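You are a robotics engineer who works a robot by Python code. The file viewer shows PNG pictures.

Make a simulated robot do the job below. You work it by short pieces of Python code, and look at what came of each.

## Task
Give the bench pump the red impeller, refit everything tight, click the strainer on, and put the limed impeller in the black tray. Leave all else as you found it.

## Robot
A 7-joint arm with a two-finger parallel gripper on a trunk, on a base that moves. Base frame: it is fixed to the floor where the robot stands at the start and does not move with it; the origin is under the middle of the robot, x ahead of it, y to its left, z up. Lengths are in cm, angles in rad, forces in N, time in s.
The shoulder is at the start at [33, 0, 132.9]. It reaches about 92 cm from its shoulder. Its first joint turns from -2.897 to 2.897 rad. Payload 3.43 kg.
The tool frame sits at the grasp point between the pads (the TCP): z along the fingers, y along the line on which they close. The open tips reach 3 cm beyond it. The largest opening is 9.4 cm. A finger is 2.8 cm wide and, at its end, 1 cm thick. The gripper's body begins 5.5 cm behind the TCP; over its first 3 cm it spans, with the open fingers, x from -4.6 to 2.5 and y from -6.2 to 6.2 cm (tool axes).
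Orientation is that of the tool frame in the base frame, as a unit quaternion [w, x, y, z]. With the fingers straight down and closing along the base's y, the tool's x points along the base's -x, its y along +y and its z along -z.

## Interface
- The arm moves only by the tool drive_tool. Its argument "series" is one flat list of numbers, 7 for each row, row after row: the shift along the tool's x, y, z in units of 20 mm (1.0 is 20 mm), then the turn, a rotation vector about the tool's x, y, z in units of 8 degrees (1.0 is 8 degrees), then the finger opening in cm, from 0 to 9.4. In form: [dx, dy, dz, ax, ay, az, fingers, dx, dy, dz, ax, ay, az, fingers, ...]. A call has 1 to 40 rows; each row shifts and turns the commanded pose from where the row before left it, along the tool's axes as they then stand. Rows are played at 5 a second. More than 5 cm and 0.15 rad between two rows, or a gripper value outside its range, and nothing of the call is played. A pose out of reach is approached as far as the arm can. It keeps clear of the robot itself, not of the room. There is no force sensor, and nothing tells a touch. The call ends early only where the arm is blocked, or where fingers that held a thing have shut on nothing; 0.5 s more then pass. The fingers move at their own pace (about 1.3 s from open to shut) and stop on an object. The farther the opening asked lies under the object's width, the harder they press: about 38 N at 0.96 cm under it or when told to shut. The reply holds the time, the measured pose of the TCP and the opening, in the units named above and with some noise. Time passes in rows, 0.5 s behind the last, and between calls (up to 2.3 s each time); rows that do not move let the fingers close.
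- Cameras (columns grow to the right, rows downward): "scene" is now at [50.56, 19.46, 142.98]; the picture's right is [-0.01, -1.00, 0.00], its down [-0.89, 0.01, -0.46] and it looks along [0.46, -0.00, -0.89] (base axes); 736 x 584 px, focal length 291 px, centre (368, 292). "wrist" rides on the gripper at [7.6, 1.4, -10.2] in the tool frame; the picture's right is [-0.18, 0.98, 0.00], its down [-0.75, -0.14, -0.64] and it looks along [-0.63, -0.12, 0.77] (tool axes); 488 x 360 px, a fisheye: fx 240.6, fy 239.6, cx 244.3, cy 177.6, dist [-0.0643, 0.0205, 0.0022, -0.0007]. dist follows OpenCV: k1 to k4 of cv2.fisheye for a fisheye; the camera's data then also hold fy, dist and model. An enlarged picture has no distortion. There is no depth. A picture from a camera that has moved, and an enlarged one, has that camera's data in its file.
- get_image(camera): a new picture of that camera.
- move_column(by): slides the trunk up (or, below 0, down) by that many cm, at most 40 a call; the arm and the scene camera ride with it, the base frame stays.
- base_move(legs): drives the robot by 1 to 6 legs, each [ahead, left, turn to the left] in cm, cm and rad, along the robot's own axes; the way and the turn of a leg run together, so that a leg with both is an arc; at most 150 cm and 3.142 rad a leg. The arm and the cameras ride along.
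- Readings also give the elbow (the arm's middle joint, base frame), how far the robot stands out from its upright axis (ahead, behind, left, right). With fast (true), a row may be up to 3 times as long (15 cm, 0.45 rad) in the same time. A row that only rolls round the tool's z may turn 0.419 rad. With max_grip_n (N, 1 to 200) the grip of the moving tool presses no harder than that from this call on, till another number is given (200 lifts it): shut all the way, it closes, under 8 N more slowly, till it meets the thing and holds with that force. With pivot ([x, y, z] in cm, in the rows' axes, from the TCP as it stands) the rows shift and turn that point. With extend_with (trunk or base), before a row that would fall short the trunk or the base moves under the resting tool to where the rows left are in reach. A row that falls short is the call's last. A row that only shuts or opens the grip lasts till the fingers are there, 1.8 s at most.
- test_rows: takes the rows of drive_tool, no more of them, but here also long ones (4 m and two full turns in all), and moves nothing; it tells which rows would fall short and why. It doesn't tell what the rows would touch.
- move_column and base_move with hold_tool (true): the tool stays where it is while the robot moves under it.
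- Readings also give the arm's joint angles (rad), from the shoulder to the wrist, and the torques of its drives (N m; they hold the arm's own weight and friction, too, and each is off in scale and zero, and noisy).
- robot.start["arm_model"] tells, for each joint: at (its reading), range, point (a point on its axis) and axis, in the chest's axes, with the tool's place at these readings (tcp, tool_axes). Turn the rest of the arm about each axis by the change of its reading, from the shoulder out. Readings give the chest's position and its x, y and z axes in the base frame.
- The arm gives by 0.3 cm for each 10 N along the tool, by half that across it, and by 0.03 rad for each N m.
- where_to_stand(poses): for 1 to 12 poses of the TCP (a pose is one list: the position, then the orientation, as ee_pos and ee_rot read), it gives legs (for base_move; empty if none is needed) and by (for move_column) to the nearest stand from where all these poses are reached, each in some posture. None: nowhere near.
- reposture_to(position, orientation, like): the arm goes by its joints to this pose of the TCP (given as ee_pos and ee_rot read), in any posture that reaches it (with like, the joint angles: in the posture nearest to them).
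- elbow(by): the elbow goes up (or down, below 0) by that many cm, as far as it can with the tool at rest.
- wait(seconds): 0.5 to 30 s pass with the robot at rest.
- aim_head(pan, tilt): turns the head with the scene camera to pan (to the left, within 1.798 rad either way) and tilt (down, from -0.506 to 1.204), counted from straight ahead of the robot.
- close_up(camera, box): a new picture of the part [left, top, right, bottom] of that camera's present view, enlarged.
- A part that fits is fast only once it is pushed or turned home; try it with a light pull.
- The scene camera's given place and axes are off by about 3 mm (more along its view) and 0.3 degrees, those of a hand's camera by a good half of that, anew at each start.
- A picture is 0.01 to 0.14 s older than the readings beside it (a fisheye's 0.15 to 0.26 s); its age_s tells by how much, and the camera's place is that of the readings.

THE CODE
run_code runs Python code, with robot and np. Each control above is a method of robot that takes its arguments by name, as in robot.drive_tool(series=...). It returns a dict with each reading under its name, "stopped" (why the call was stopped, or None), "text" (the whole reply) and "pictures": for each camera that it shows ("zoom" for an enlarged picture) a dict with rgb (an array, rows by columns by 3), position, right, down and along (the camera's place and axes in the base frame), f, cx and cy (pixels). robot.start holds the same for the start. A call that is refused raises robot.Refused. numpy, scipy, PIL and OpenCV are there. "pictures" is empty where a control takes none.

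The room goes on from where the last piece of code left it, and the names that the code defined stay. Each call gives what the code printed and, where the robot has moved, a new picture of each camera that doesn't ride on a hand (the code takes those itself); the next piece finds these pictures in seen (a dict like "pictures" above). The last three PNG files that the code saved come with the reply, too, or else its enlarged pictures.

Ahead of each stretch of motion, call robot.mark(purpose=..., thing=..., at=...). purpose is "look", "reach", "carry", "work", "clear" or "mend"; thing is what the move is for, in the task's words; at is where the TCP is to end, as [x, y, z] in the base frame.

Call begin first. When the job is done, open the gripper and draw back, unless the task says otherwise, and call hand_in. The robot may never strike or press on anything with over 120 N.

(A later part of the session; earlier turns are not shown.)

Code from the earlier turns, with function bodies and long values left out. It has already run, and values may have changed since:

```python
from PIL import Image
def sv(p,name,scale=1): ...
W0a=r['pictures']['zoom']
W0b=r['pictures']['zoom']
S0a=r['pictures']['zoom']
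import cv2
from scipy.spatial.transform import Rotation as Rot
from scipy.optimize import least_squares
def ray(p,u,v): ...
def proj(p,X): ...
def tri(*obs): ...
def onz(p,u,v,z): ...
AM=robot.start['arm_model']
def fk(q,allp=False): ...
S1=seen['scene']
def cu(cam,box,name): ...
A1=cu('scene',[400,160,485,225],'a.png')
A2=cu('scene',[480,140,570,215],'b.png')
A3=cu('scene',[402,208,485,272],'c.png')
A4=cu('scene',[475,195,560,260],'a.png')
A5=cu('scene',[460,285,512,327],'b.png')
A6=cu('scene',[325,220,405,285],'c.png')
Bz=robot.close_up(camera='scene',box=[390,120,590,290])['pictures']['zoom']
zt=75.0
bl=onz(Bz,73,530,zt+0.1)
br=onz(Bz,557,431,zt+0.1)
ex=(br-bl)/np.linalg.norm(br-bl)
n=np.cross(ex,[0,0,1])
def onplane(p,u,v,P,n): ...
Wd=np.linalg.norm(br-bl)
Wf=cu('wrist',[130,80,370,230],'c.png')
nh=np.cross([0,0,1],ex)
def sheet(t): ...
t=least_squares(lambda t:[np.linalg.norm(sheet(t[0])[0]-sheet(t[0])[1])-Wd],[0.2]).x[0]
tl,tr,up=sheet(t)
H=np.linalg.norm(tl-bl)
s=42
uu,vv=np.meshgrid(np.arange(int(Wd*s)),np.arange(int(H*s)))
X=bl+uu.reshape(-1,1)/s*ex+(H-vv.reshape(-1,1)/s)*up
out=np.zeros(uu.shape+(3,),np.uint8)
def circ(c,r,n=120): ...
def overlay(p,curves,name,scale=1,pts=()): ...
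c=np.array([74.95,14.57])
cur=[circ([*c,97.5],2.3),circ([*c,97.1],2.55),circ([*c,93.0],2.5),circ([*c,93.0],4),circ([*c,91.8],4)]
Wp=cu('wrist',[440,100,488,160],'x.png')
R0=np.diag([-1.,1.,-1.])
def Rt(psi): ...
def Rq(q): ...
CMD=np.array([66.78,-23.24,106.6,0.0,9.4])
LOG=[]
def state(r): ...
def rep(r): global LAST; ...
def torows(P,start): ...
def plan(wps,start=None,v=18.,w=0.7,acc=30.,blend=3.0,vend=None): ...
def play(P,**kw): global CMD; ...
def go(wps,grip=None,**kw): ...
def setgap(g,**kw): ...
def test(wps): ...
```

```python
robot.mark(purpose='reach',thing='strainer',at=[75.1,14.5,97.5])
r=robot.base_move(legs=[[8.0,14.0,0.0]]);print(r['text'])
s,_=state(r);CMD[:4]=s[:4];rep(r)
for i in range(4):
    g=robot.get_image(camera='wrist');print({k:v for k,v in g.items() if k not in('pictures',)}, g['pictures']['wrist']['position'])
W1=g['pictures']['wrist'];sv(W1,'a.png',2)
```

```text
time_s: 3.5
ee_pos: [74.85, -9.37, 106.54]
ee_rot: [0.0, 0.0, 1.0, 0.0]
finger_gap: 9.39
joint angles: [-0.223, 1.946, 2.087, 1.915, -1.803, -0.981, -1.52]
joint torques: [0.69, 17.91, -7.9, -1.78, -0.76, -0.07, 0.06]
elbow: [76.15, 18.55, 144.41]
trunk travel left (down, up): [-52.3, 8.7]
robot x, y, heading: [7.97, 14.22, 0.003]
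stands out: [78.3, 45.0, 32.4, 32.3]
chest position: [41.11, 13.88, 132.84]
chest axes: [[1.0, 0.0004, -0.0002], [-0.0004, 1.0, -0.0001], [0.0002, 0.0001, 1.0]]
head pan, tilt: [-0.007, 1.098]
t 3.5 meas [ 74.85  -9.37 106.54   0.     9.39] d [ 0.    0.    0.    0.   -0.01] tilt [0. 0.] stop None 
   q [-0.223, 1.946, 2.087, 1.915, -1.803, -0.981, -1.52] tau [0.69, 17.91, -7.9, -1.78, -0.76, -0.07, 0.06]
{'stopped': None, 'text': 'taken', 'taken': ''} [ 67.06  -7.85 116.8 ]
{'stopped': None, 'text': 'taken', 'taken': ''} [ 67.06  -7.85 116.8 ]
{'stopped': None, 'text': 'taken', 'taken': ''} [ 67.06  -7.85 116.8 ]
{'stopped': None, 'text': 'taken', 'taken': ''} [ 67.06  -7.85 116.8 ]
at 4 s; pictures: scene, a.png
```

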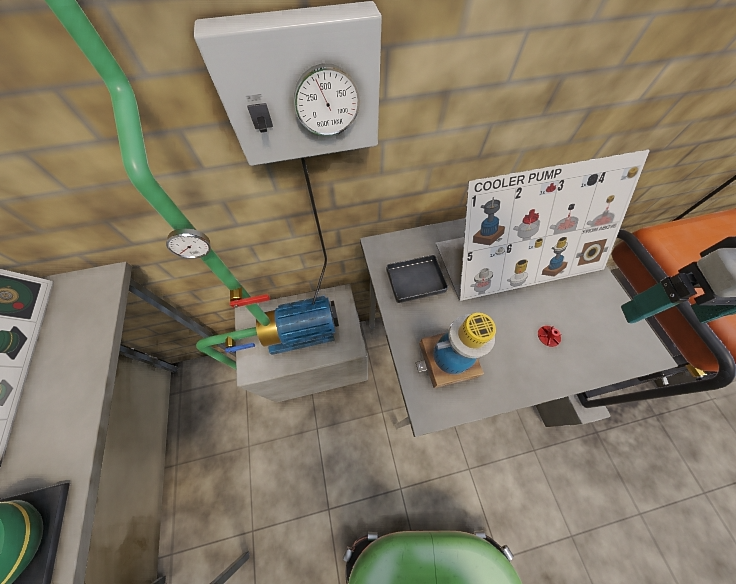

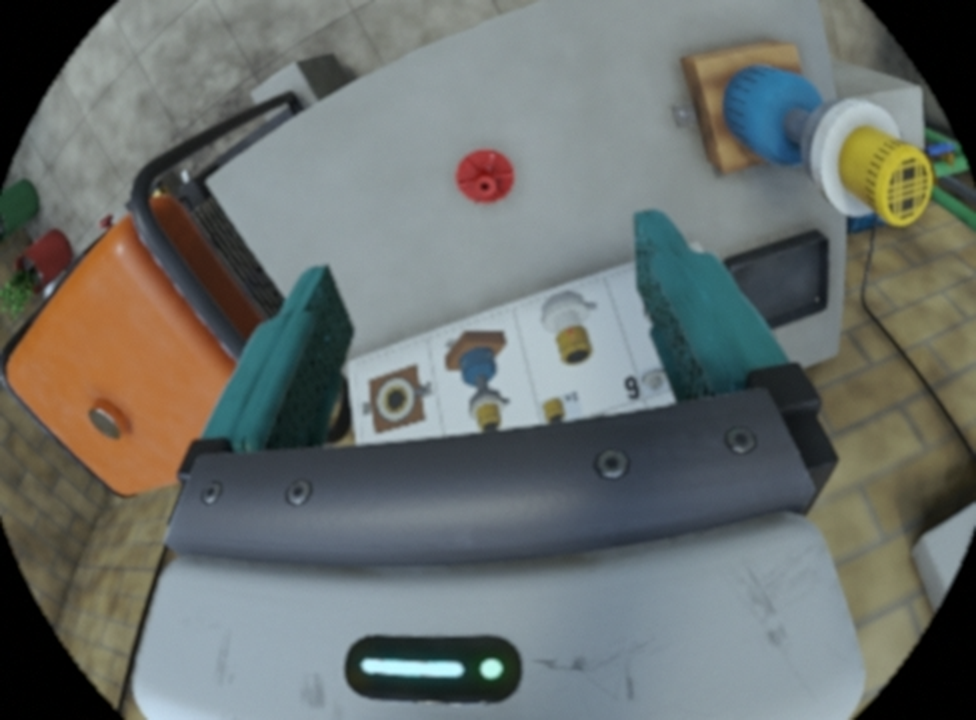

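```python
S2=seen['scene']
def zoomat(cam,X,half,name):
    p=robot.get_image(camera=cam)['pictures'][cam];u,v=proj(p,X)[0];h,w=p['rgb'].shape[:2]
    return cu(cam,[max(0,u-half),max(0,v-half),min(w,u+half),min(h,v+half)],name)
S2p=zoomat('scene',[75.1,14.5,92],40,'x1.png')
W1p=zoomat('wrist',[75.1,14.5,95],38,'x2.png')
S2i=zoomat('scene',[80.9,-11,76],25,'x3.png')
W1i=zoomat('wrist',[80.9,-11,76],25,'x4.png')
def side(names,out):
    ims=[Image.open(n) for n in names];o=Image.new('RGB',(sum(i.width for i in ims),max(i.height for i in ims)));x=0
    for i in ims:o.paste(i,(x,0));x+=i.width
    o.save(out)
cu('scene',[0,260,130,584],'c.png')
side(['x1.png','x2.png'],'a.png');side(['x3.png','x4.png'],'b.png')
for p in (S2p,W1p,S2i,W1i): print({k:v for k,v in p.items() if k!='rgb'})
```

```text
{'position': array([ 58.6 ,  33.46, 142.91]), 'right': array([-0.006, -1.   ,  0.   ]), 'down': array([-0.89 ,  0.006, -0.456]), 'along': array([ 0.456, -0.003, -0.89 ]), 'f': 2126.1, 'cx': -389.7, 'cy': -46.7, 'age_s': 0.02}
{'position': array([ 67.06,  -7.85, 116.8 ]), 'right': array([ 0.185,  0.983, -0.001]), 'down': array([ 0.754, -0.141,  0.641]), 'along': array([ 0.63 , -0.12 , -0.767]), 'f': 261.7, 'cx': -73.4, 'cy': 561.1, 'age_s': 0.186}
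{'position': array([ 58.6 ,  33.46, 142.91]), 'right': array([-0.006, -1.   ,  0.   ]), 'down': array([-0.89 ,  0.006, -0.456]), 'along': array([ 0.456, -0.003, -0.89 ]), 'f': 3401.8, 'cx': -1790.5, 'cy': -216.1, 'age_s': 0.02}
{'position': array([ 67.06,  -7.85, 116.8 ]), 'right': array([ 0.185,  0.983, -0.001]), 'down': array([ 0.754, -0.141,  0.641]), 'along': array([ 0.63 , -0.12 , -0.767]), 'f': 1820.5, 'cx': 266.4, 'cy': 945.0, 'age_s': 0.186}
at 4 s; pictures: c.png, a.png, b.png
```

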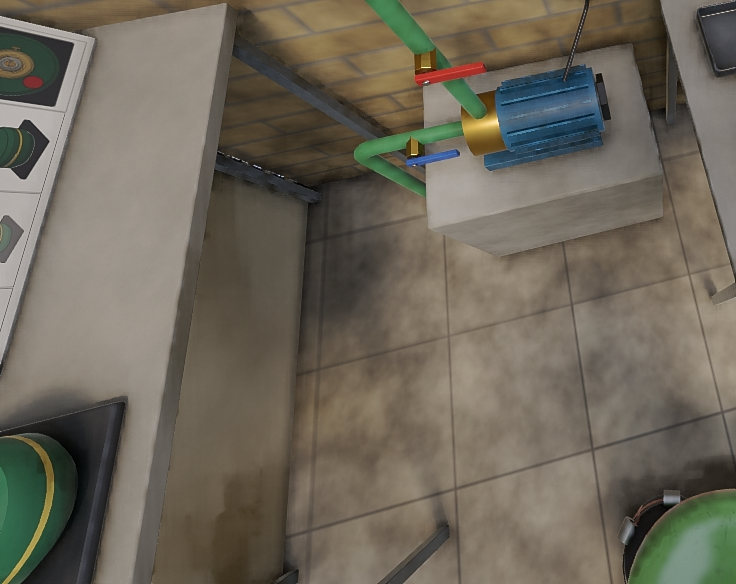

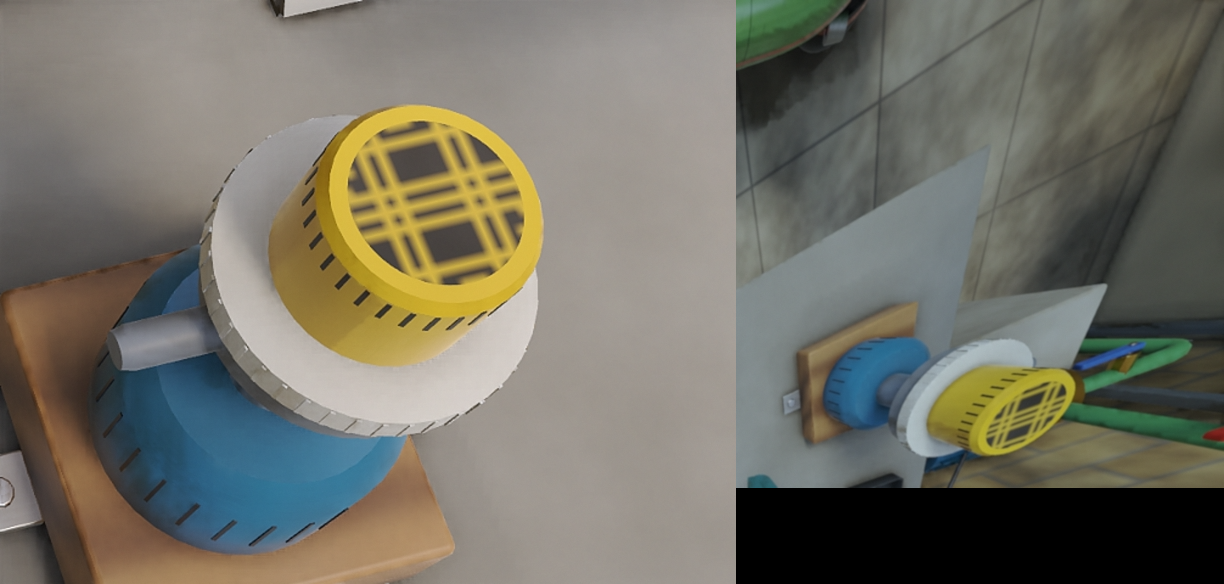

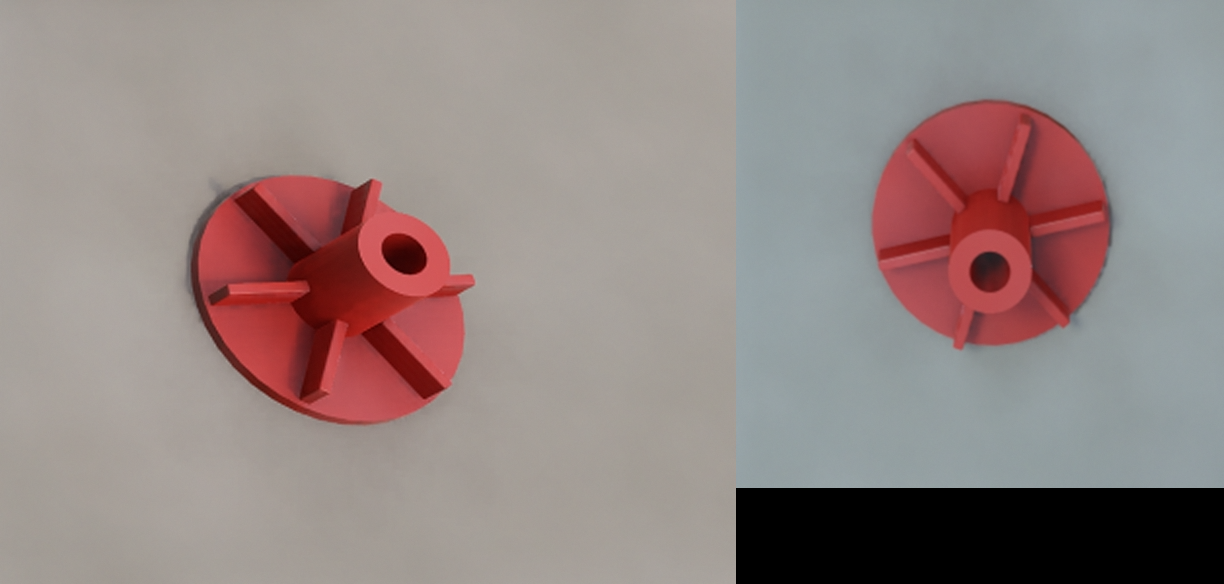

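```python
print(tri((S2p,436,202),(W1p,1026-736,415)),tri((S2p,436,202),(S0a,367,129)),tri((W0a,427,435),(W1p,1026-736,415)))
print(tri((S2i,404,254),(W1i,990-736,272)),tri((S2i,404,254),(A5,428,237)))
robot.mark(purpose='reach',thing='strainer',at=[75.1,14.5,97.6])
r=go([[75.1,6,105.5,0,8],[75.1,14.5,103.5,0,7.5]],blend=6)
W2=robot.get_image(camera='wrist')['pictures']['wrist'];sv(W2,'a.png',2);print(W2['position'])
W2p=zoomat('wrist',[75.1,14.5,96],65,'b.png')
```

```text
(array([75.182, 14.735, 97.629]), [0.185, 0.185]) (array([75.598, 14.443, 96.946]), [0.037, 0.037]) (array([75.252, 15.652, 96.833]), [0.076, 0.076])
(array([ 80.867, -10.741,  77.776]), [0.21, 0.21]) (array([ 81.376, -11.373,  76.894]), [0.019, 0.019])
t 5.6 meas [ 74.89   6.05 105.29   0.     8.  ] d [-0.21 -8.45  1.79  0.    0.5 ] tilt [0. 0.] stop None 
   q [-0.726, 1.808, 1.962, 2.108, -1.585, -1.119, -1.33] tau [0.87, 16.5, -7.69, -0.71, -0.88, -0.12, 0.02]
[ 67.45   7.52 115.64]
at 6 s; pictures: scene, a.png, b.png
```

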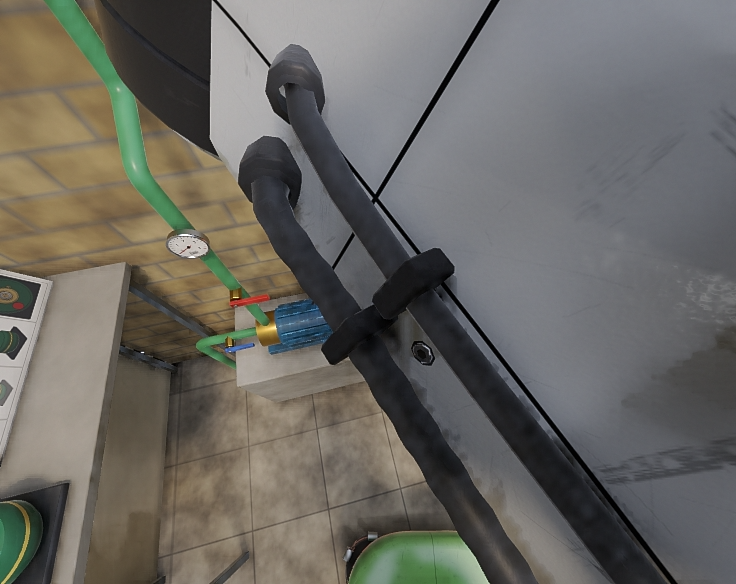

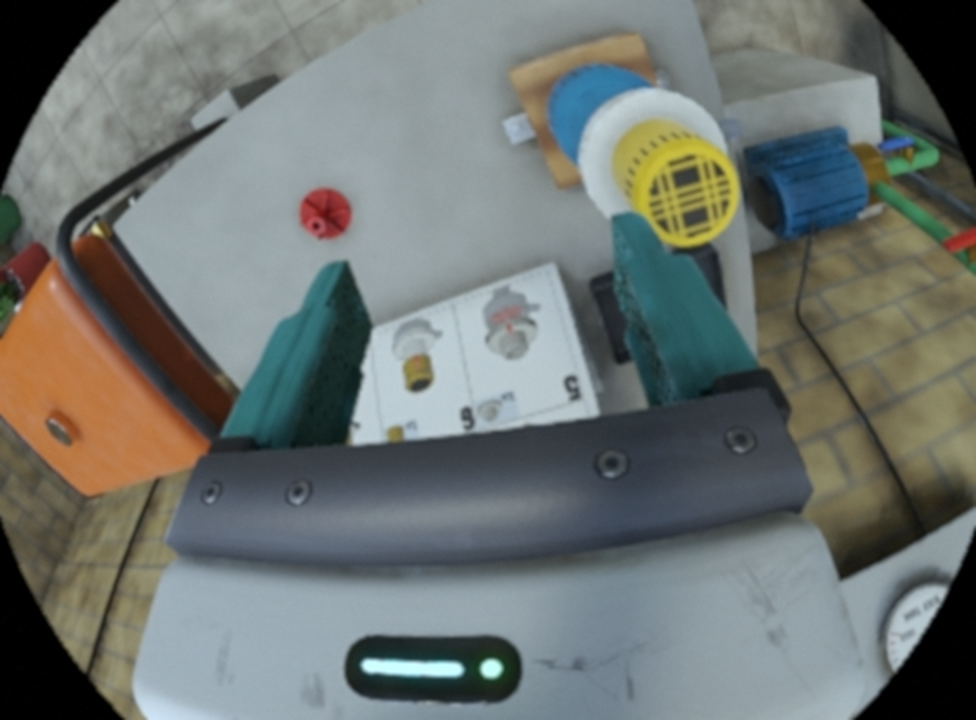

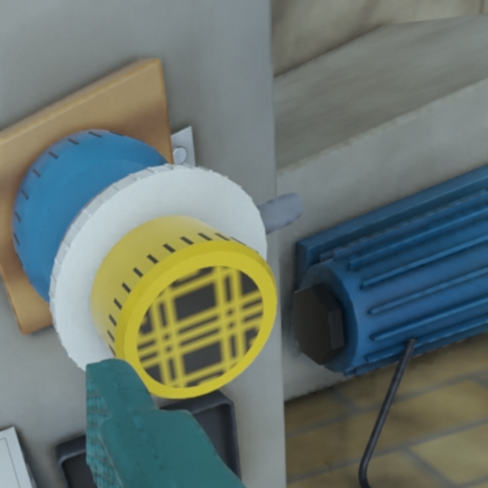

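```python
print(r['text']); print([k for k in r])
```

```text
time_s: 5.6
ee_pos: [74.89, 6.05, 105.29]
ee_rot: [0.0, 0.0, 1.0, 0.0]
finger_gap: 8.0
joint angles: [-0.726, 1.808, 1.962, 2.108, -1.585, -1.119, -1.33]
joint torques: [0.87, 16.5, -7.69, -0.71, -0.88, -0.12, 0.02]
elbow: [70.6, 35.41, 140.3]
out of reach, approached as far as the arm can: row 7 (row 7: the arm would meet the robot's body; short by 3.5 cm and 0.0 rad)
joints allow a turn about the tool's z of: [0.175, -1.571]
trunk travel left (down, up): [-52.3, 8.7]
robot x, y, heading: [8.07, 13.8, 0.0]
stands out: [77.8, 45.0, 32.4, 32.3]
chest position: [40.99, 13.93, 132.9]
chest axes: [[1.0, 0.0001, -0.0002], [-0.0001, 1.0, -0.0001], [0.0002, 0.0001, 1.0]]
head pan, tilt: [-0.007, 1.098]
['stopped', 'text', 'time_s', 'ee_pos', 'ee_rot', 'finger_gap', 'joint angles', 'joint torques', 'elbow', 'out of reach, approached as far as the arm can', "joints allow a turn about the tool's z of", 'trunk travel left (down, up)', 'robot x, y, heading', 'stands out', 'chest position', 'chest axes', 'head pan, tilt', 'pictures']
at 6 s; pictures: none, as the robot has not moved
```

```python
s,_=state(r);CMD[:]=[74.95,6.05,105.35,0,8.0]
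CH=np.array([41.05,13.9,132.87]);RG=np.array(AM['range'])
def ik(P,psi,q0,q3=None):
    def f(q):
        p,R=fk(q);e=[(p+CH-P)/10,Rot.from_matrix(R@Rt(psi).T).as_rotvec()]
        e.append([q[2]-q3] if q3 is not None else 1e-3*(q-q0))
        return np.concatenate(e)
    o=least_squares(f,np.clip(q0,RG[:,0]+1e-3,RG[:,1]-1e-3),bounds=(RG[:,0],RG[:,1]))
    return o.x,np.linalg.norm(o.fun[:6])+(abs(o.fun[6]) if q3 is not None else 0)
rng=np.random.default_rng(0)
for name,P in [('pump',[75.1,14.7,97]),('pump hi',[75.1,14.7,105]),('tray',[96,20.5,79]),('bench',[80,-2,78]),('bench r',[80,-22,78])]:
    print(name)
    for q3 in (-2.4,-2.0,-1.6,-1.2):
        sols=[]
        for k in range(12):
            q,e=ik(np.array(P),0,rng.uniform(RG[:,0],RG[:,1]),q3)
            if e<1e-4 and not any(np.abs(q-s).max()<0.05 for s in sols): sols.append(q)
        for q in sols: print('  ',q,'elbow',fk(q,True)[2][3]+CH)
```

```text
pump
   [ 0.655  1.919 -2.4    2.044 -1.59   0.688 -1.898] elbow [ 70.979  -5.899 142.953]
   [ 1.921 -0.833 -1.6    2.091 -0.912 -1.932 -0.735] elbow [ 54.006  38.475 108.036]
   [ 1.947 -1.147 -1.2    2.423  2.119  1.663  1.858] elbow [ 56.502  43.549 116.406]
pump hi
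   [ 0.978  1.816 -2.     2.527  1.359 -1.125  1.544] elbow [ 64.179 -14.35  140.399]
   [ 1.061  1.281 -1.6    2.136 -1.832  1.701 -2.08 ] elbow [ 61.635 -15.275 122.204]
tray
   [ 2.562 -0.67  -2.4    0.953 -0.435 -1.49  -0.006] elbow [ 63.516  25.577 105.543]
   [ 0.286  1.401 -2.4    1.298  1.62  -0.73   1.064] elbow [ 76.371   6.16  123.898]
   [ 0.29   1.327 -2.4    0.844 -1.148  0.802 -2.653] elbow [ 75.607   6.221 121.262]
   [ 2.718 -0.56  -2.4    1.139  2.774  1.572  2.904] elbow [ 62.188  20.645 102.947]
   [ 0.463  1.151 -2.     1.285  1.241 -1.071  1.   ] elbow [ 72.29    2.122 116.345]
   [ 2.524 -0.659 -2.     1.188  2.55   1.512  2.752] elbow [ 62.543  24.981 104.531]
   [ 2.408 -0.844 -1.6    1.239  2.276  1.373  2.574] elbow [ 64.189  29.714 108.325]
   [ 2.453 -0.986 -1.6    0.85  -1.094 -1.217 -0.239] elbow [ 67.334  30.704 112.503]
   [ 0.501  0.879 -1.6    1.246  0.911 -1.344  0.833] elbow [ 67.82    3.502 109.145]
   [ 0.446  1.011 -1.6    0.844 -1.993  1.191 -2.653] elbow [ 70.962   3.744 113.127]
   [ 0.401  0.68  -1.2    1.196  0.628 -1.498  0.653] elbow [ 64.851   7.591 104.919]
   [ 0.441  0.838 -1.2    0.888 -2.353  1.356 -2.749] elbow [ 68.283   4.915 109.096]
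bench
   [ 2.752 -0.196 -2.4    1.583 -0.134 -1.727 -0.364] elbow [51.207 15.333 97.055]
   [ 1.117  1.323 -2.4    1.795  1.025 -0.873  0.99 ] elbow [ 58.772 -16.71  121.132]
   [ 1.003  1.383 -2.4    1.396 -1.658  0.729 -2.627] elbow [ 62.478 -15.031 123.249]
   [ 1.253  1.089 -2.     1.417 -2.033  1.121 -2.763] elbow [ 54.314 -15.572 114.319]
   [ 1.42   0.845 -2.     1.76   0.763 -1.39   0.583] elbow [ 48.416 -11.99  107.102]
   [ 2.51  -0.332 -2.     1.547 -0.304 -1.684 -0.524] elbow [54.01  19.168 98.342]
   [ 2.471 -0.643 -1.6    1.481 -0.644 -1.516 -0.823] elbow [ 60.868  24.835 103.281]
   [ 1.478  0.391 -1.6    1.695  0.393 -1.674  0.167] elbow [46.07   0.28  98.555]
   [ 2.466 -0.764 -1.2    1.751  2.435  1.453  1.852] elbow [ 62.487  26.604 105.177]
   [ 1.257  0.213 -1.2    1.655  0.2   -1.73  -0.032] elbow [47.187  6.271 96.922]
bench r
   [-2.736 -0.483 -2.4    1.226  2.822  1.593  2.047] elbow [ 58.103   3.801 101.325]
   [ 1.204  1.383 -2.4    1.389  1.491 -0.729  0.303] elbow [ 56.267 -18.732 123.245]
   [ 1.394  1.104 -2.     1.369  1.147 -1.099  0.181] elbow [ 50.085 -17.428 114.819]
   [ 1.313  1.162 -2.     0.93  -1.679  0.996  2.88 ] elbow [ 52.839 -17.551 116.722]
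   [ 1.383  0.965 -1.6    0.954 -2.073  1.214  2.814] elbow [ 50.389 -15.291 111.671]
   [ 1.434  0.807 -1.6    1.326  0.826 -1.382 -0.022] elbow [ 48.38  -12.07  107.172]
   [ 1.377  0.766 -1.2    1.002 -2.426  1.393  2.688] elbow [ 49.597 -11.623 107.101]
   [ 1.322  0.602 -1.2    1.277  0.556 -1.528 -0.218] elbow [ 49.872  -6.674 103.085]
at 6 s; pictures: none, as the robot has not moved
```

```python
qn=np.array(LAST['joint angles'])
for P,psi,q0 in [([75.1,14.7,107],-0.6,[0.7,1.8,-2.2,2.1,-1.6,1.0,-1.3]),([75.1,14.7,107],0,[0.978,1.816,-2.,2.527,1.359,-1.125,1.544])]:
    qa,e=ik(np.array(P),psi,np.array(q0),-2.0);print(qa,e)
    for t in np.linspace(0,1,11):
        p,R,pts=fk(qn+(qa-qn)*t,True);print('  ',round(t,1),p+CH,'z',R[:,2],'elbow',pts[3]+CH,'wrist',pts[5]+CH)
CH0=CH.copy()
for ch in ([41,29,132.9],[41,29,126],[41,33,126]):
    CH=np.array(ch);print(ch)
    for name,P in [('pump',[75.1,14.7,96]),('pump hi',[75.1,14.7,104]),('tray',[95,19.5,79]),('imp',[81,-11,78]),('b',[71,-14,78])]:
        print('  ',name,*ik(np.array(P),0,qn,2.1))
CH=CH0
```

```text
[ 0.915  1.919 -2.     2.141 -1.482  1.032 -1.417] 2.9119651860875686e-10
   0.0 [ 74.904   6.124 105.349] z [-0.001  0.002 -1.   ] elbow [ 70.543  35.471 140.228] wrist [ 74.921   6.086 125.849]
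   0.1 [ 75.672 -13.311 120.286] z [ 0.184 -0.514 -0.838] elbow [ 73.45   29.881 142.039] wrist [ 71.91   -2.77  137.462]
   0.2 [ 66.082 -25.131 140.388] z [ 0.057 -0.907 -0.417] elbow [ 75.072  24.457 143.838] wrist [ 64.919  -6.533 148.933]
   0.3 [ 50.97  -23.789 160.54 ] z [-0.288 -0.953  0.098] elbow [ 75.708  19.456 145.408] wrist [ 56.88   -4.262 158.537]
   0.4 [ 37.951  -8.837 175.296] z [-0.629 -0.588  0.509] elbow [ 75.699  14.924 146.571] wrist [ 50.841   3.205 164.851]
   0.5 [ 33.704  14.368 180.572] z [-0.747  0.043  0.664] elbow [ 75.308  10.712 147.209] wrist [ 49.015  13.475 166.969]
   0.6 [ 40.571  36.771 174.942] z [-0.562  0.657  0.503] elbow [ 74.632   6.564 147.289] wrist [ 52.083  23.297 164.639]
   0.7 [ 55.285  49.625 160.091] z [-0.18   0.98   0.088] elbow [ 73.57    2.231 146.862] wrist [ 58.97   29.539 158.289]
   0.8 [ 70.54   48.386 140.263] z [ 0.165  0.891 -0.424] elbow [ 71.864  -2.411 146.06 ] wrist [ 67.162  30.132 148.958]
   0.9 [ 78.605  34.576 120.909] z [ 0.25   0.482 -0.84 ] elbow [ 69.195  -7.281 145.07 ] wrist [ 73.487  24.703 138.131]
   1.0 [ 75.1  14.7 107. ] z [ 0. -0. -1.] elbow [ 65.304 -12.087 144.106] wrist [ 75.105  14.704 127.5  ]
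[ 0.955  1.947 -2.     2.541  1.44  -1.022  1.54 ] 1.2526961685802849e-14
   0.0 [ 74.904   6.124 105.349] z [-0.001  0.002 -1.   ] elbow [ 70.543  35.471 140.228] wrist [ 74.921   6.086 125.849]
   0.1 [ 79.979  -9.547 118.344] z [ 0.428 -0.341 -0.837] elbow [ 73.491  29.738 142.139] wrist [ 71.205  -2.543 135.496]
   0.2 [ 76.278 -22.345 137.518] z [ 0.566 -0.735 -0.373] elbow [ 75.098  24.161 144.036] wrist [ 64.683  -7.269 145.169]
   0.3 [ 65.331 -25.342 159.247] z [ 0.402 -0.883  0.241] elbow [ 75.668  19.018 145.703] wrist [ 57.104  -7.229 154.3  ]
   0.4 [ 53.22  -14.877 177.756] z [ 0.13  -0.623  0.771] elbow [ 75.556  14.362 146.959] wrist [ 50.567  -2.101 161.945]
   0.5 [ 47.451   6.303 187.206] z [ 0.003 -0.046  0.999] elbow [ 75.036  10.053 147.69 ] wrist [ 47.394   7.255 166.728]
   0.6 [ 52.224  29.507 184.123] z [0.142 0.547 0.825] elbow [ 74.21    5.831 147.865] wrist [ 49.322  18.297 167.206]
   0.7 [ 65.272  44.414 169.043] z [0.436 0.842 0.318] elbow [ 72.979   1.45  147.536] wrist [ 56.333  27.16  162.514]
   0.8 [ 78.667  44.823 146.556] z [ 0.621  0.718 -0.313] elbow [ 71.082  -3.209 146.835] wrist [ 65.928  30.1   152.975]
   0.9 [ 83.429  32.205 123.645] z [ 0.476  0.331 -0.815] elbow [ 68.193  -8.053 145.95 ] wrist [ 73.677  25.42  140.351]
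   1.0 [ 75.1  14.7 107. ] z [ 0. -0. -1.] elbow [ 64.06  -12.766 145.094] wrist [ 75.1    14.702 127.5  ]
[41, 29, 132.9]
   pump [-0.479  1.627  2.1    1.941 -1.421 -1.058 -1.486] 2.984257051965026e-15
   pump hi [-0.462  1.895  2.1    2.026 -1.663 -0.964 -1.446] 1.857919261199804e-14
   tray [-0.329  1.222  2.1    0.857 -1.635 -0.949 -0.603] 4.676814550215871e-15
   imp [ 0.35   1.19   2.1    0.705 -1.715 -0.944 -1.113] 1.3338526673936718e-10
   b [ 0.404  1.208  2.1    0.957 -1.549 -0.939 -1.468] 9.749540862157658e-15
[41, 29, 126]
   pump [-0.463  1.858  2.1    2.017 -1.627 -0.978 -1.459] 4.418138636682426e-15
   pump hi [-0.475  2.134  2.1    2.07  -1.919 -0.889 -1.314] 2.92316222543032e-10
   tray [-0.393  1.368  2.1    1.065 -1.646 -1.012 -0.706] 1.5519641574988e-11
   imp [ 0.267  1.339  2.1    0.946 -1.691 -1.009 -1.242] 1.4600965033852677e-14
   b [ 0.348  1.354  2.1    1.159 -1.572 -1.003 -1.565] 1.483729305612925e-15
[41, 33, 126]
   pump [-0.351  1.85   2.1    1.96  -1.657 -0.984 -1.507] 3.1615608143671494e-10
   pump hi [-0.363  2.113  2.1    2.013 -1.935 -0.913 -1.373] 3.0160980736405424e-14
   tray [-0.303  1.364  2.1    1.022 -1.669 -1.014 -0.747] 1.5403876318057413e-12
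   imp [ 0.396  1.318  2.1    0.764 -1.783 -1.025 -1.169] 2.7736500520741036e-11
   b [ 0.464  1.343  2.1    0.991 -1.666 -1.006 -1.49 ] 9.545020194494486e-13
at 6 s; pictures: none, as the robot has not moved
```

```python
print(tri((W2p,199,327),(W1p,1026-736,415)),tri((W2p,199,327),(W1p,1026-736,415),(S2p,436,202)))
def play(P,**kw):
    global CMD
    P=np.array(P,float)
    for i in range(0,len(P),40):
        Q=P[i:i+40]
        r=robot.drive_tool(series=torows(Q,CMD),**kw)
        CMD=Q[-1].copy();rep(r)
        extra=[k for k in r if k not in robot.start and not k.startswith('joints allow')]
        if r['stopped'] or extra:
            print(r['text']);raise RuntimeError('move ended early')
    return r
robot.mark(purpose='reach',thing='strainer',at=[75.2,14.8,97.6])
r=robot.base_move(legs=[[0,15.0,0.0]],hold_tool=True);print(r['text']);rep(r)
CH=np.array(r['chest position'])
test([[75.2,14.8,103.5,0,8],[75.2,14.8,96,0,8],[75.2,14.8,104,0,8],[73,-20,95,0,8],[73,-20,79,0,8],[73,-20,90,0,8],[86,0,90,0,8],[86,0,78,0,8],[86,0,102,0,8],[95,20,100,0,8],[95,20,79,0,8]])
```

```text
(array([75.069, 14.737, 97.592]), [0.066, 0.066]) (array([75.166, 14.738, 97.622]), [0.036, 0.167, 0.203])
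time_s: 9.1
ee_pos: [74.86, 6.35, 105.33]
ee_rot: [-0.001, 0.0, 1.0, 0.0]
finger_gap: 7.69
joint angles: [-0.312, 1.737, 1.915, 1.904, -1.623, -1.194, -1.553]
joint torques: [0.96, 17.02, -8.64, -0.64, -0.76, 0.04, 0.0]
elbow: [77.38, 37.01, 137.47]
trunk travel left (down, up): [-52.4, 8.6]
robot x, y, heading: [7.85, 28.63, 0.001]
stands out: [78.6, 45.0, 33.6, 33.6]
chest position: [41.03, 29.0, 132.82]
chest axes: [[1.0, 0.0012, -0.0002], [-0.0012, 1.0, -0.0002], [0.0002, 0.0002, 1.0]]
head pan, tilt: [-0.007, 1.098]
t 9.1 meas [ 74.86   6.35 105.33   0.     7.69] d [-0.09  0.3  -0.02  0.   -0.31] tilt [-0.002  0.   ] stop None 
   q [-0.312, 1.737, 1.915, 1.904, -1.623, -1.194, -1.553] tau [0.96, 17.02, -8.64, -0.64, -0.76, 0.04, 0.0]
every row is in reach
at 9 s; pictures: scene
```

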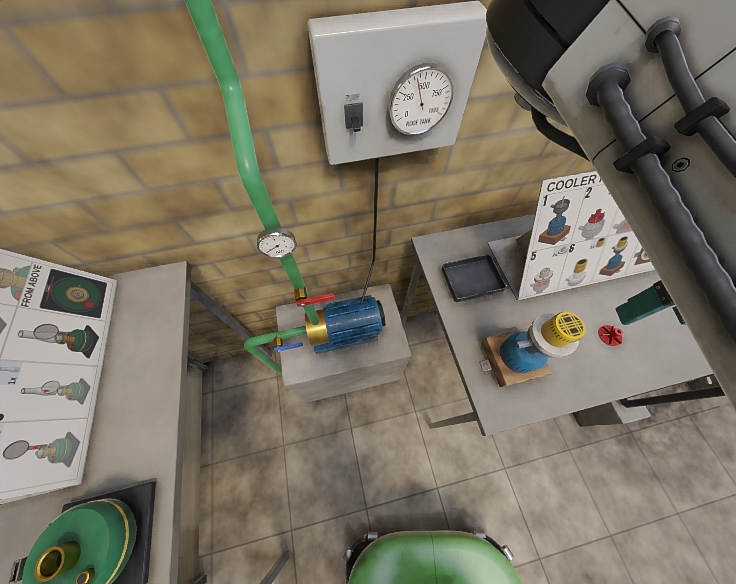

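```python
S3p=zoomat('scene',[75.1,14.7,93],40,'x1.png');S3i=zoomat('scene',[80.9,-11,76],25,'x3.png')
CMD[:]=[74.9,6.3,105.33,0,7.7]
r=go([[75.1,14.75,105,0,7.5],[75.1,14.75,102,0,7.3]],blend=3)
W3=robot.get_image(camera='wrist')['pictures']['wrist'];sv(W3,'a.png',2);print(W3['position'])
W3p=zoomat('wrist',[75.1,14.7,97],85,'x2.png');W3i=zoomat('wrist',[80.9,-11,76],25,'x4.png')
side(['x1.png','x2.png'],'b.png');side(['x3.png','x4.png'],'c.png');sv(W3,'a.png',2)
```

```text
t 10.6 meas [ 75.15  14.88 101.93   0.     7.38] d [ 0.05  0.13 -0.07  0.    0.08] tilt [-0.002 -0.002] stop None 
   q [-0.527, 1.712, 1.99, 2.011, -1.524, -1.131, -1.463] tau [1.09, 16.65, -8.08, -0.3, -0.75, -0.06, -0.04]
[ 67.49  16.28 112.23]
at 11 s; pictures: scene, b.png, c.png, a.png
```

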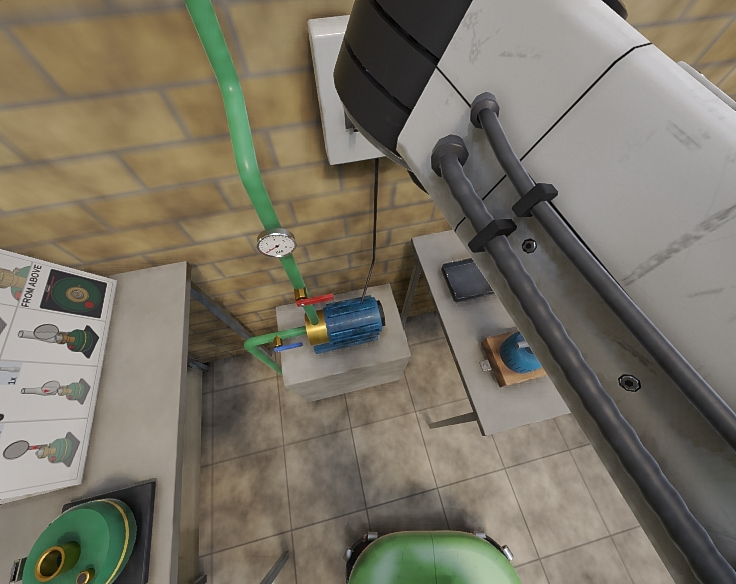

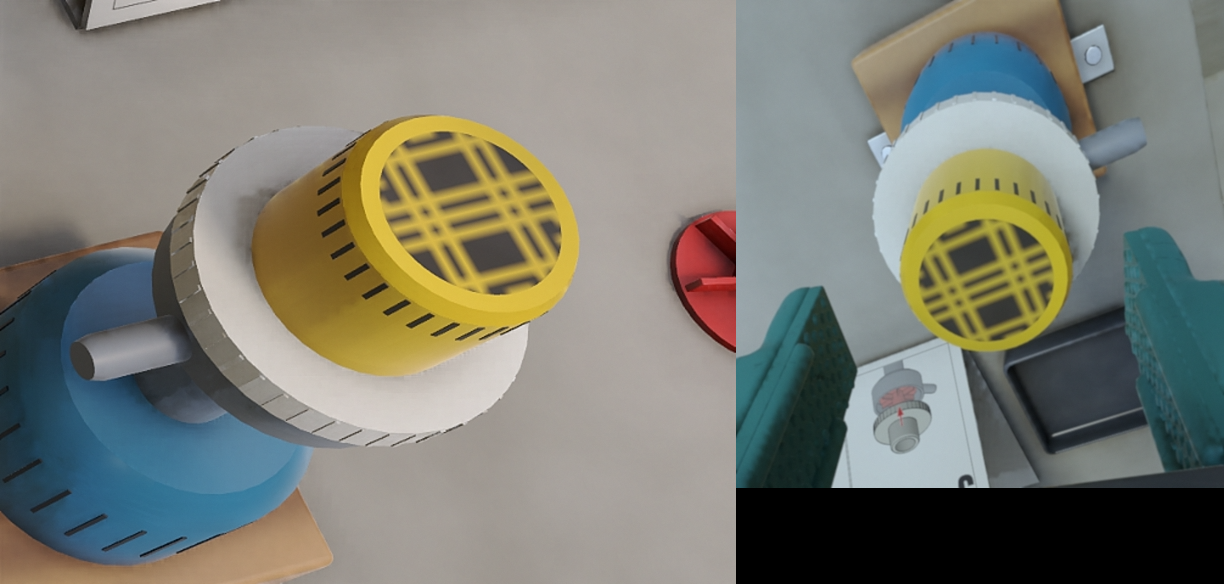

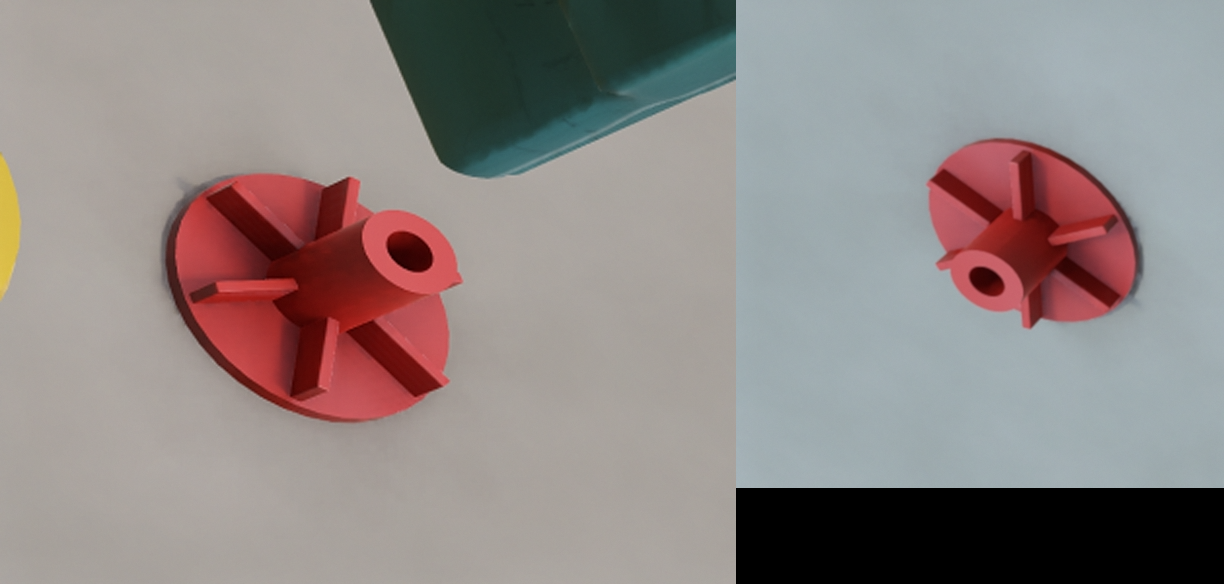

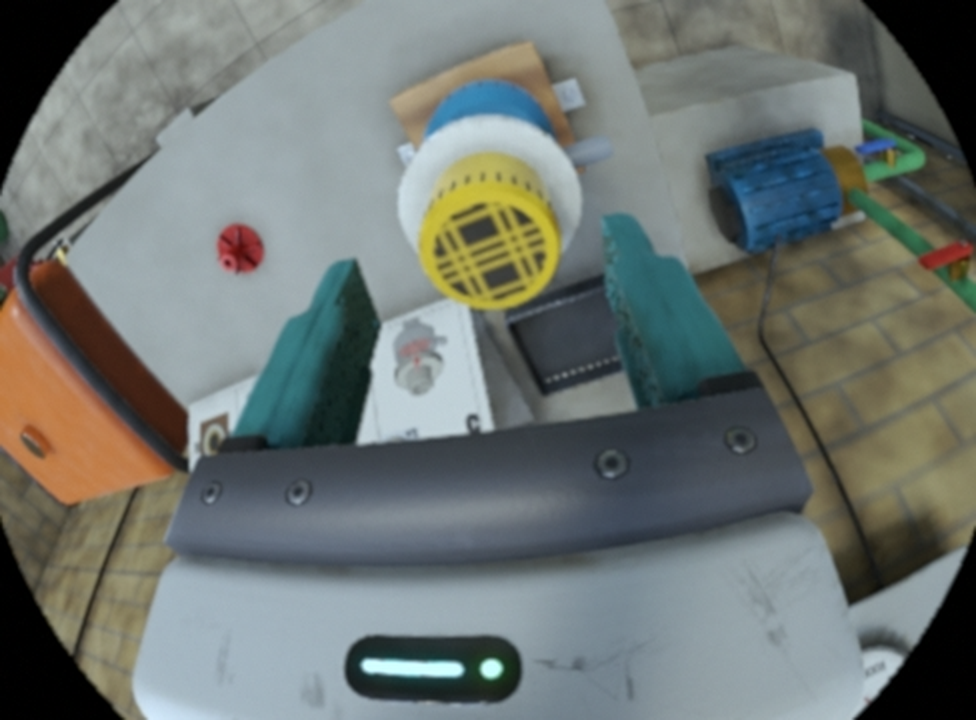

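```python
from scipy.ndimage import map_coordinates, gaussian_filter
def edges(p,c,r,search=6,arc=(0,360),n=90,thr=3):
    a=np.radians(np.linspace(arc[0],arc[1],n,endpoint=False));U=np.stack([np.cos(a),np.sin(a),0*a],1)
    q=proj(p,np.array(c)+r*U);T=proj(p,np.array(c)+r*np.stack([np.cos(a+.01),np.sin(a+.01),0*a],1))-q
    N=np.stack([T[:,1],-T[:,0]],1);N/=np.linalg.norm(N,axis=1)[:,None]
    if '_g' not in p: p['_g']=gaussian_filter(p['rgb'].astype(float),(1,1,0))
    im=p['_g'];ts=np.arange(-search,search+.01,.25);out=[]
    for qi,ni in zip(q,N):
        xy=qi+ts[:,None]*ni
        if xy.min()<1 or xy[:,0].max()>im.shape[1]-2 or xy[:,1].max()>im.shape[0]-2: continue
        v=np.stack([map_coordinates(im[...,k],[xy[:,1],xy[:,0]],order=1) for k in range(3)],1)
        g=np.linalg.norm(gaussian_filter(np.gradient(v,axis=0),(2,0)),axis=1)*4;j=g.argmax()
        if g[j]>thr and 0<j<len(ts)-1: out.append(xy[j])
    return np.array(out)
def rays(p,E):
    D=np.outer((E[:,0]-p['cx'])/p['f'],p['right'])+np.outer((E[:,1]-p['cy'])/p['f'],p['down'])+p['along'];return D
def fitc(ps,c,r,free='xy',search=(8,4,3),arcs=None,show=None):
    x=np.r_[c,r].astype(float);idx=['xyzr'.index(k) for k in free]
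    for sr in search:
        Es=[edges(p,x[:3],x[3],sr,arcs[i] if arcs else (0,360)) for i,p in enumerate(ps)]
        def f(v):
            y=x.copy();y[idx]=v;o=[]
            for p,E in zip(ps,Es):
                D=rays(p,E);X=p['position']+D*((y[2]-p['position'][2])/D[:,2])[:,None]
                o.append(np.linalg.norm(X[:,:2]-y[:2],axis=1)-y[3])
            return np.concatenate(o)
        o=least_squares(f,x[idx],loss='cauchy',f_scale=0.015);x[idx]=o.x
    print('fit',x,'n',len(o.fun),'med',round(float(np.median(np.abs(o.fun))),4))
    if show:
        for i,p in enumerate(ps): overlay(p,[circ(x[:3],x[3])],f'/tmp/f{i}.png',1.5)
        side([f'/tmp/f{i}.png' for i in range(len(ps))],show)
    return x
print(tri((W3p,986-736,280),(W2p,199,327),(W1p,1026-736,415)),tri((W3p,986-736,280),(S3p,470,212)))
print('imp',tri((W3i,986-736,281),(W1i,990-736,272)),tri((S3i,410,251),(W1i,990-736,272)))
x=fitc([W3p,W2p,W1p],[75.1,14.74,97.6],1.95,'xyzr')
x=fitc([W3p],x[:3],x[3],'xyr')
fitc([W3p],[x[0],x[1],93.3],3.95,'zr',arcs=[(90,270)])
def toolpts(P,r=None):
    r=r or LAST;return np.array(r['ee_pos'])+np.atleast_2d(P)@Rq(r['ee_rot']).T
def fingers(g):
    return [toolpts([[1.4,s*g/2,0],[1.4,s*g/2,3],[-1.4,s*g/2,3],[-1.4,s*g/2,0]]) for s in(1,-1)]
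overlay(W3p,fingers(7.38)+[circ(x[:3],x[3]),circ([x[0],x[1],93.3],4),circ([x[0],x[1],93.3],2.55)],'a.png',2.5)
```

```text
(array([75.086, 14.841, 97.446]), [0.085, 0.118, 0.041]) (array([75.335, 14.8  , 97.265]), [0.226, 0.226])
imp (array([ 80.731, -10.756,  77.495]), [0.01, 0.01]) (array([ 80.986, -10.759,  77.539]), [0.245, 0.245])
fit [75.158 14.835 97.414  1.963] n 203 med 0.0155
fit [75.148 14.835 97.414  1.961] n 84 med 0.008
fit [75.148 14.835 93.08   3.949] n 78 med 0.0087
at 11 s; pictures: a.png
```

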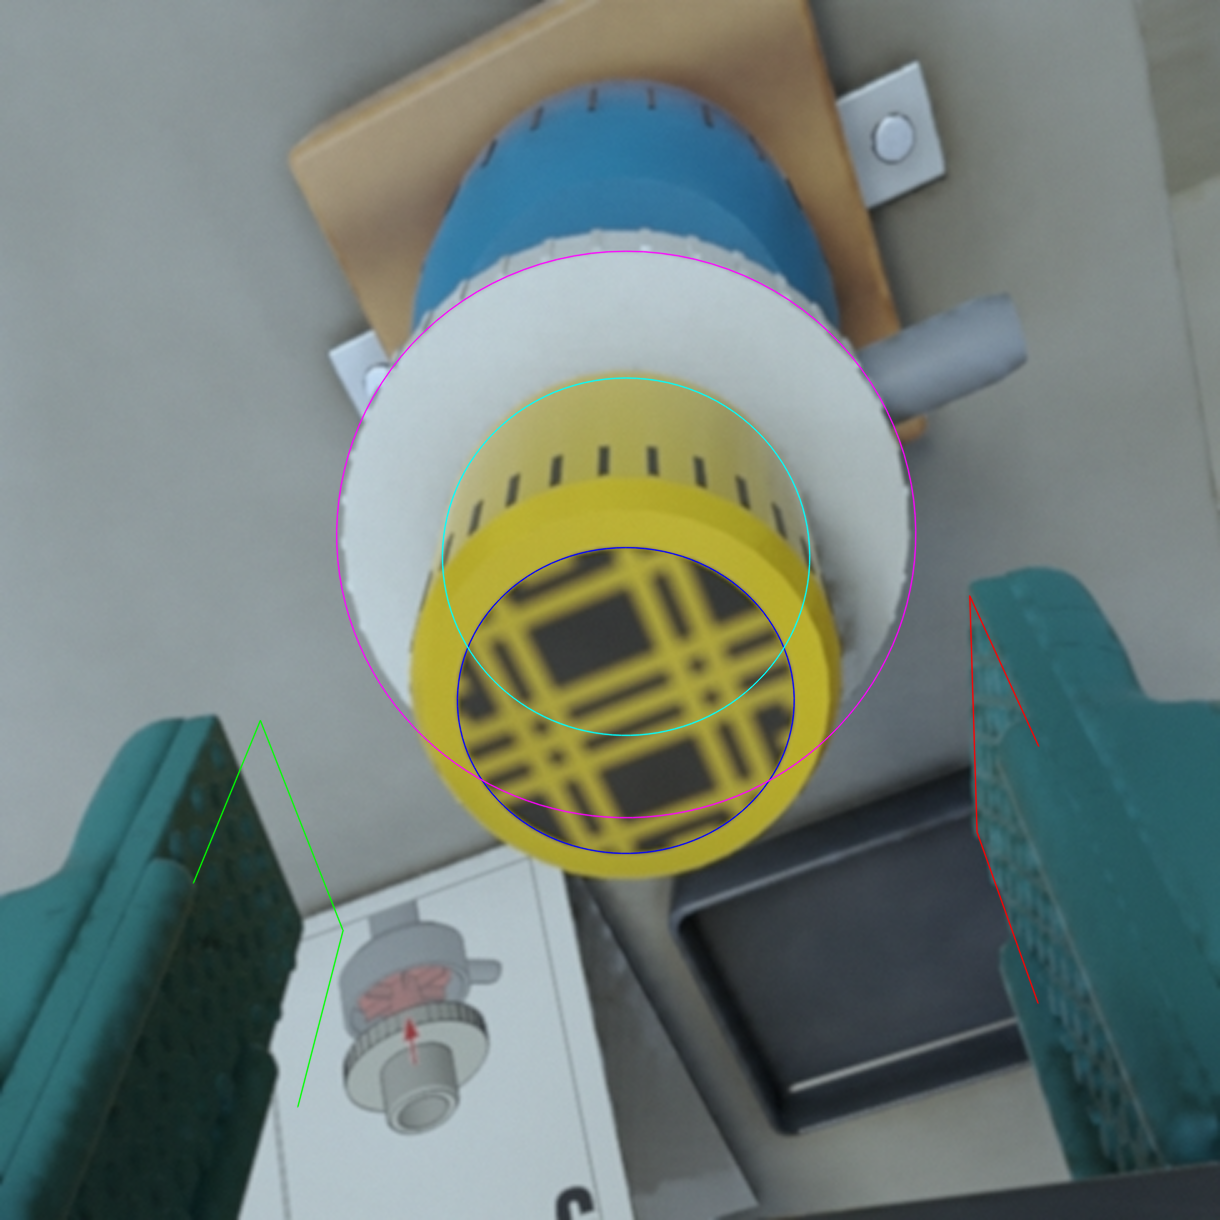

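```python
def wr(name=None):
    p=robot.get_image(camera='wrist')['pictures']['wrist']
    if name: sv(p,name,2)
    return p
BOX=[165,60,325,220]
def wz(name='/tmp/z.png',box=None): return cu('wrist',box or BOX,name)
def camtcp(p):
    # tool place as implied by the wrist picture's own pose
    Rc=np.stack([p['right'],p['down'],p['along']],1)
    return p['position']+Rc@TC
Rc0=np.stack([W0a['right'],W0a['down'],W0a['along']],1); TC=Rc0.T@np.array([7.64,-1.43,-10.28]); RCT=Rc0.T@R0
print(camtcp(W3)-CMD[:3])
P=plan([[75.15,14.95,97.3,0,7.3]],v=10,acc=20)
P=np.vstack([P,[75.15,14.95,97.3,0,0]])
r=play(P,max_grip_n=32)
W4=wz('a.png');print(camtcp(W4)-CMD[:3],camtcp(W4))
x=fitc([W4],[75.15,14.835,97.414],1.96,'xyz',search=(12,5,3),show='a.png')
x=fitc([W4,W3p],[75.15,14.835,97.414],1.96,'xyzr')
wr('b.png');
```

```text
[ 0.006  0.046 -0.06 ]
t 13.1 meas [75.13 14.98 97.28  0.    5.03] d [-0.02  0.03 -0.02  0.    5.03] tilt [-0.002 -0.002] stop None 
   q [-0.503, 1.635, 2.065, 1.962, -1.435, -1.087, -1.473] tau [-1.02, 16.95, -7.14, 0.64, -0.51, -0.69, 0.06]
[ 0.034 -0.08  -0.121] [75.184 14.87  97.179]
fit [75.138 14.814 97.485  1.96 ] n 90 med 0.0051
fit [75.033 14.845 97.629  1.932] n 175 med 0.009
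at 13 s; pictures: scene, f0.png, a.png, b.png
```

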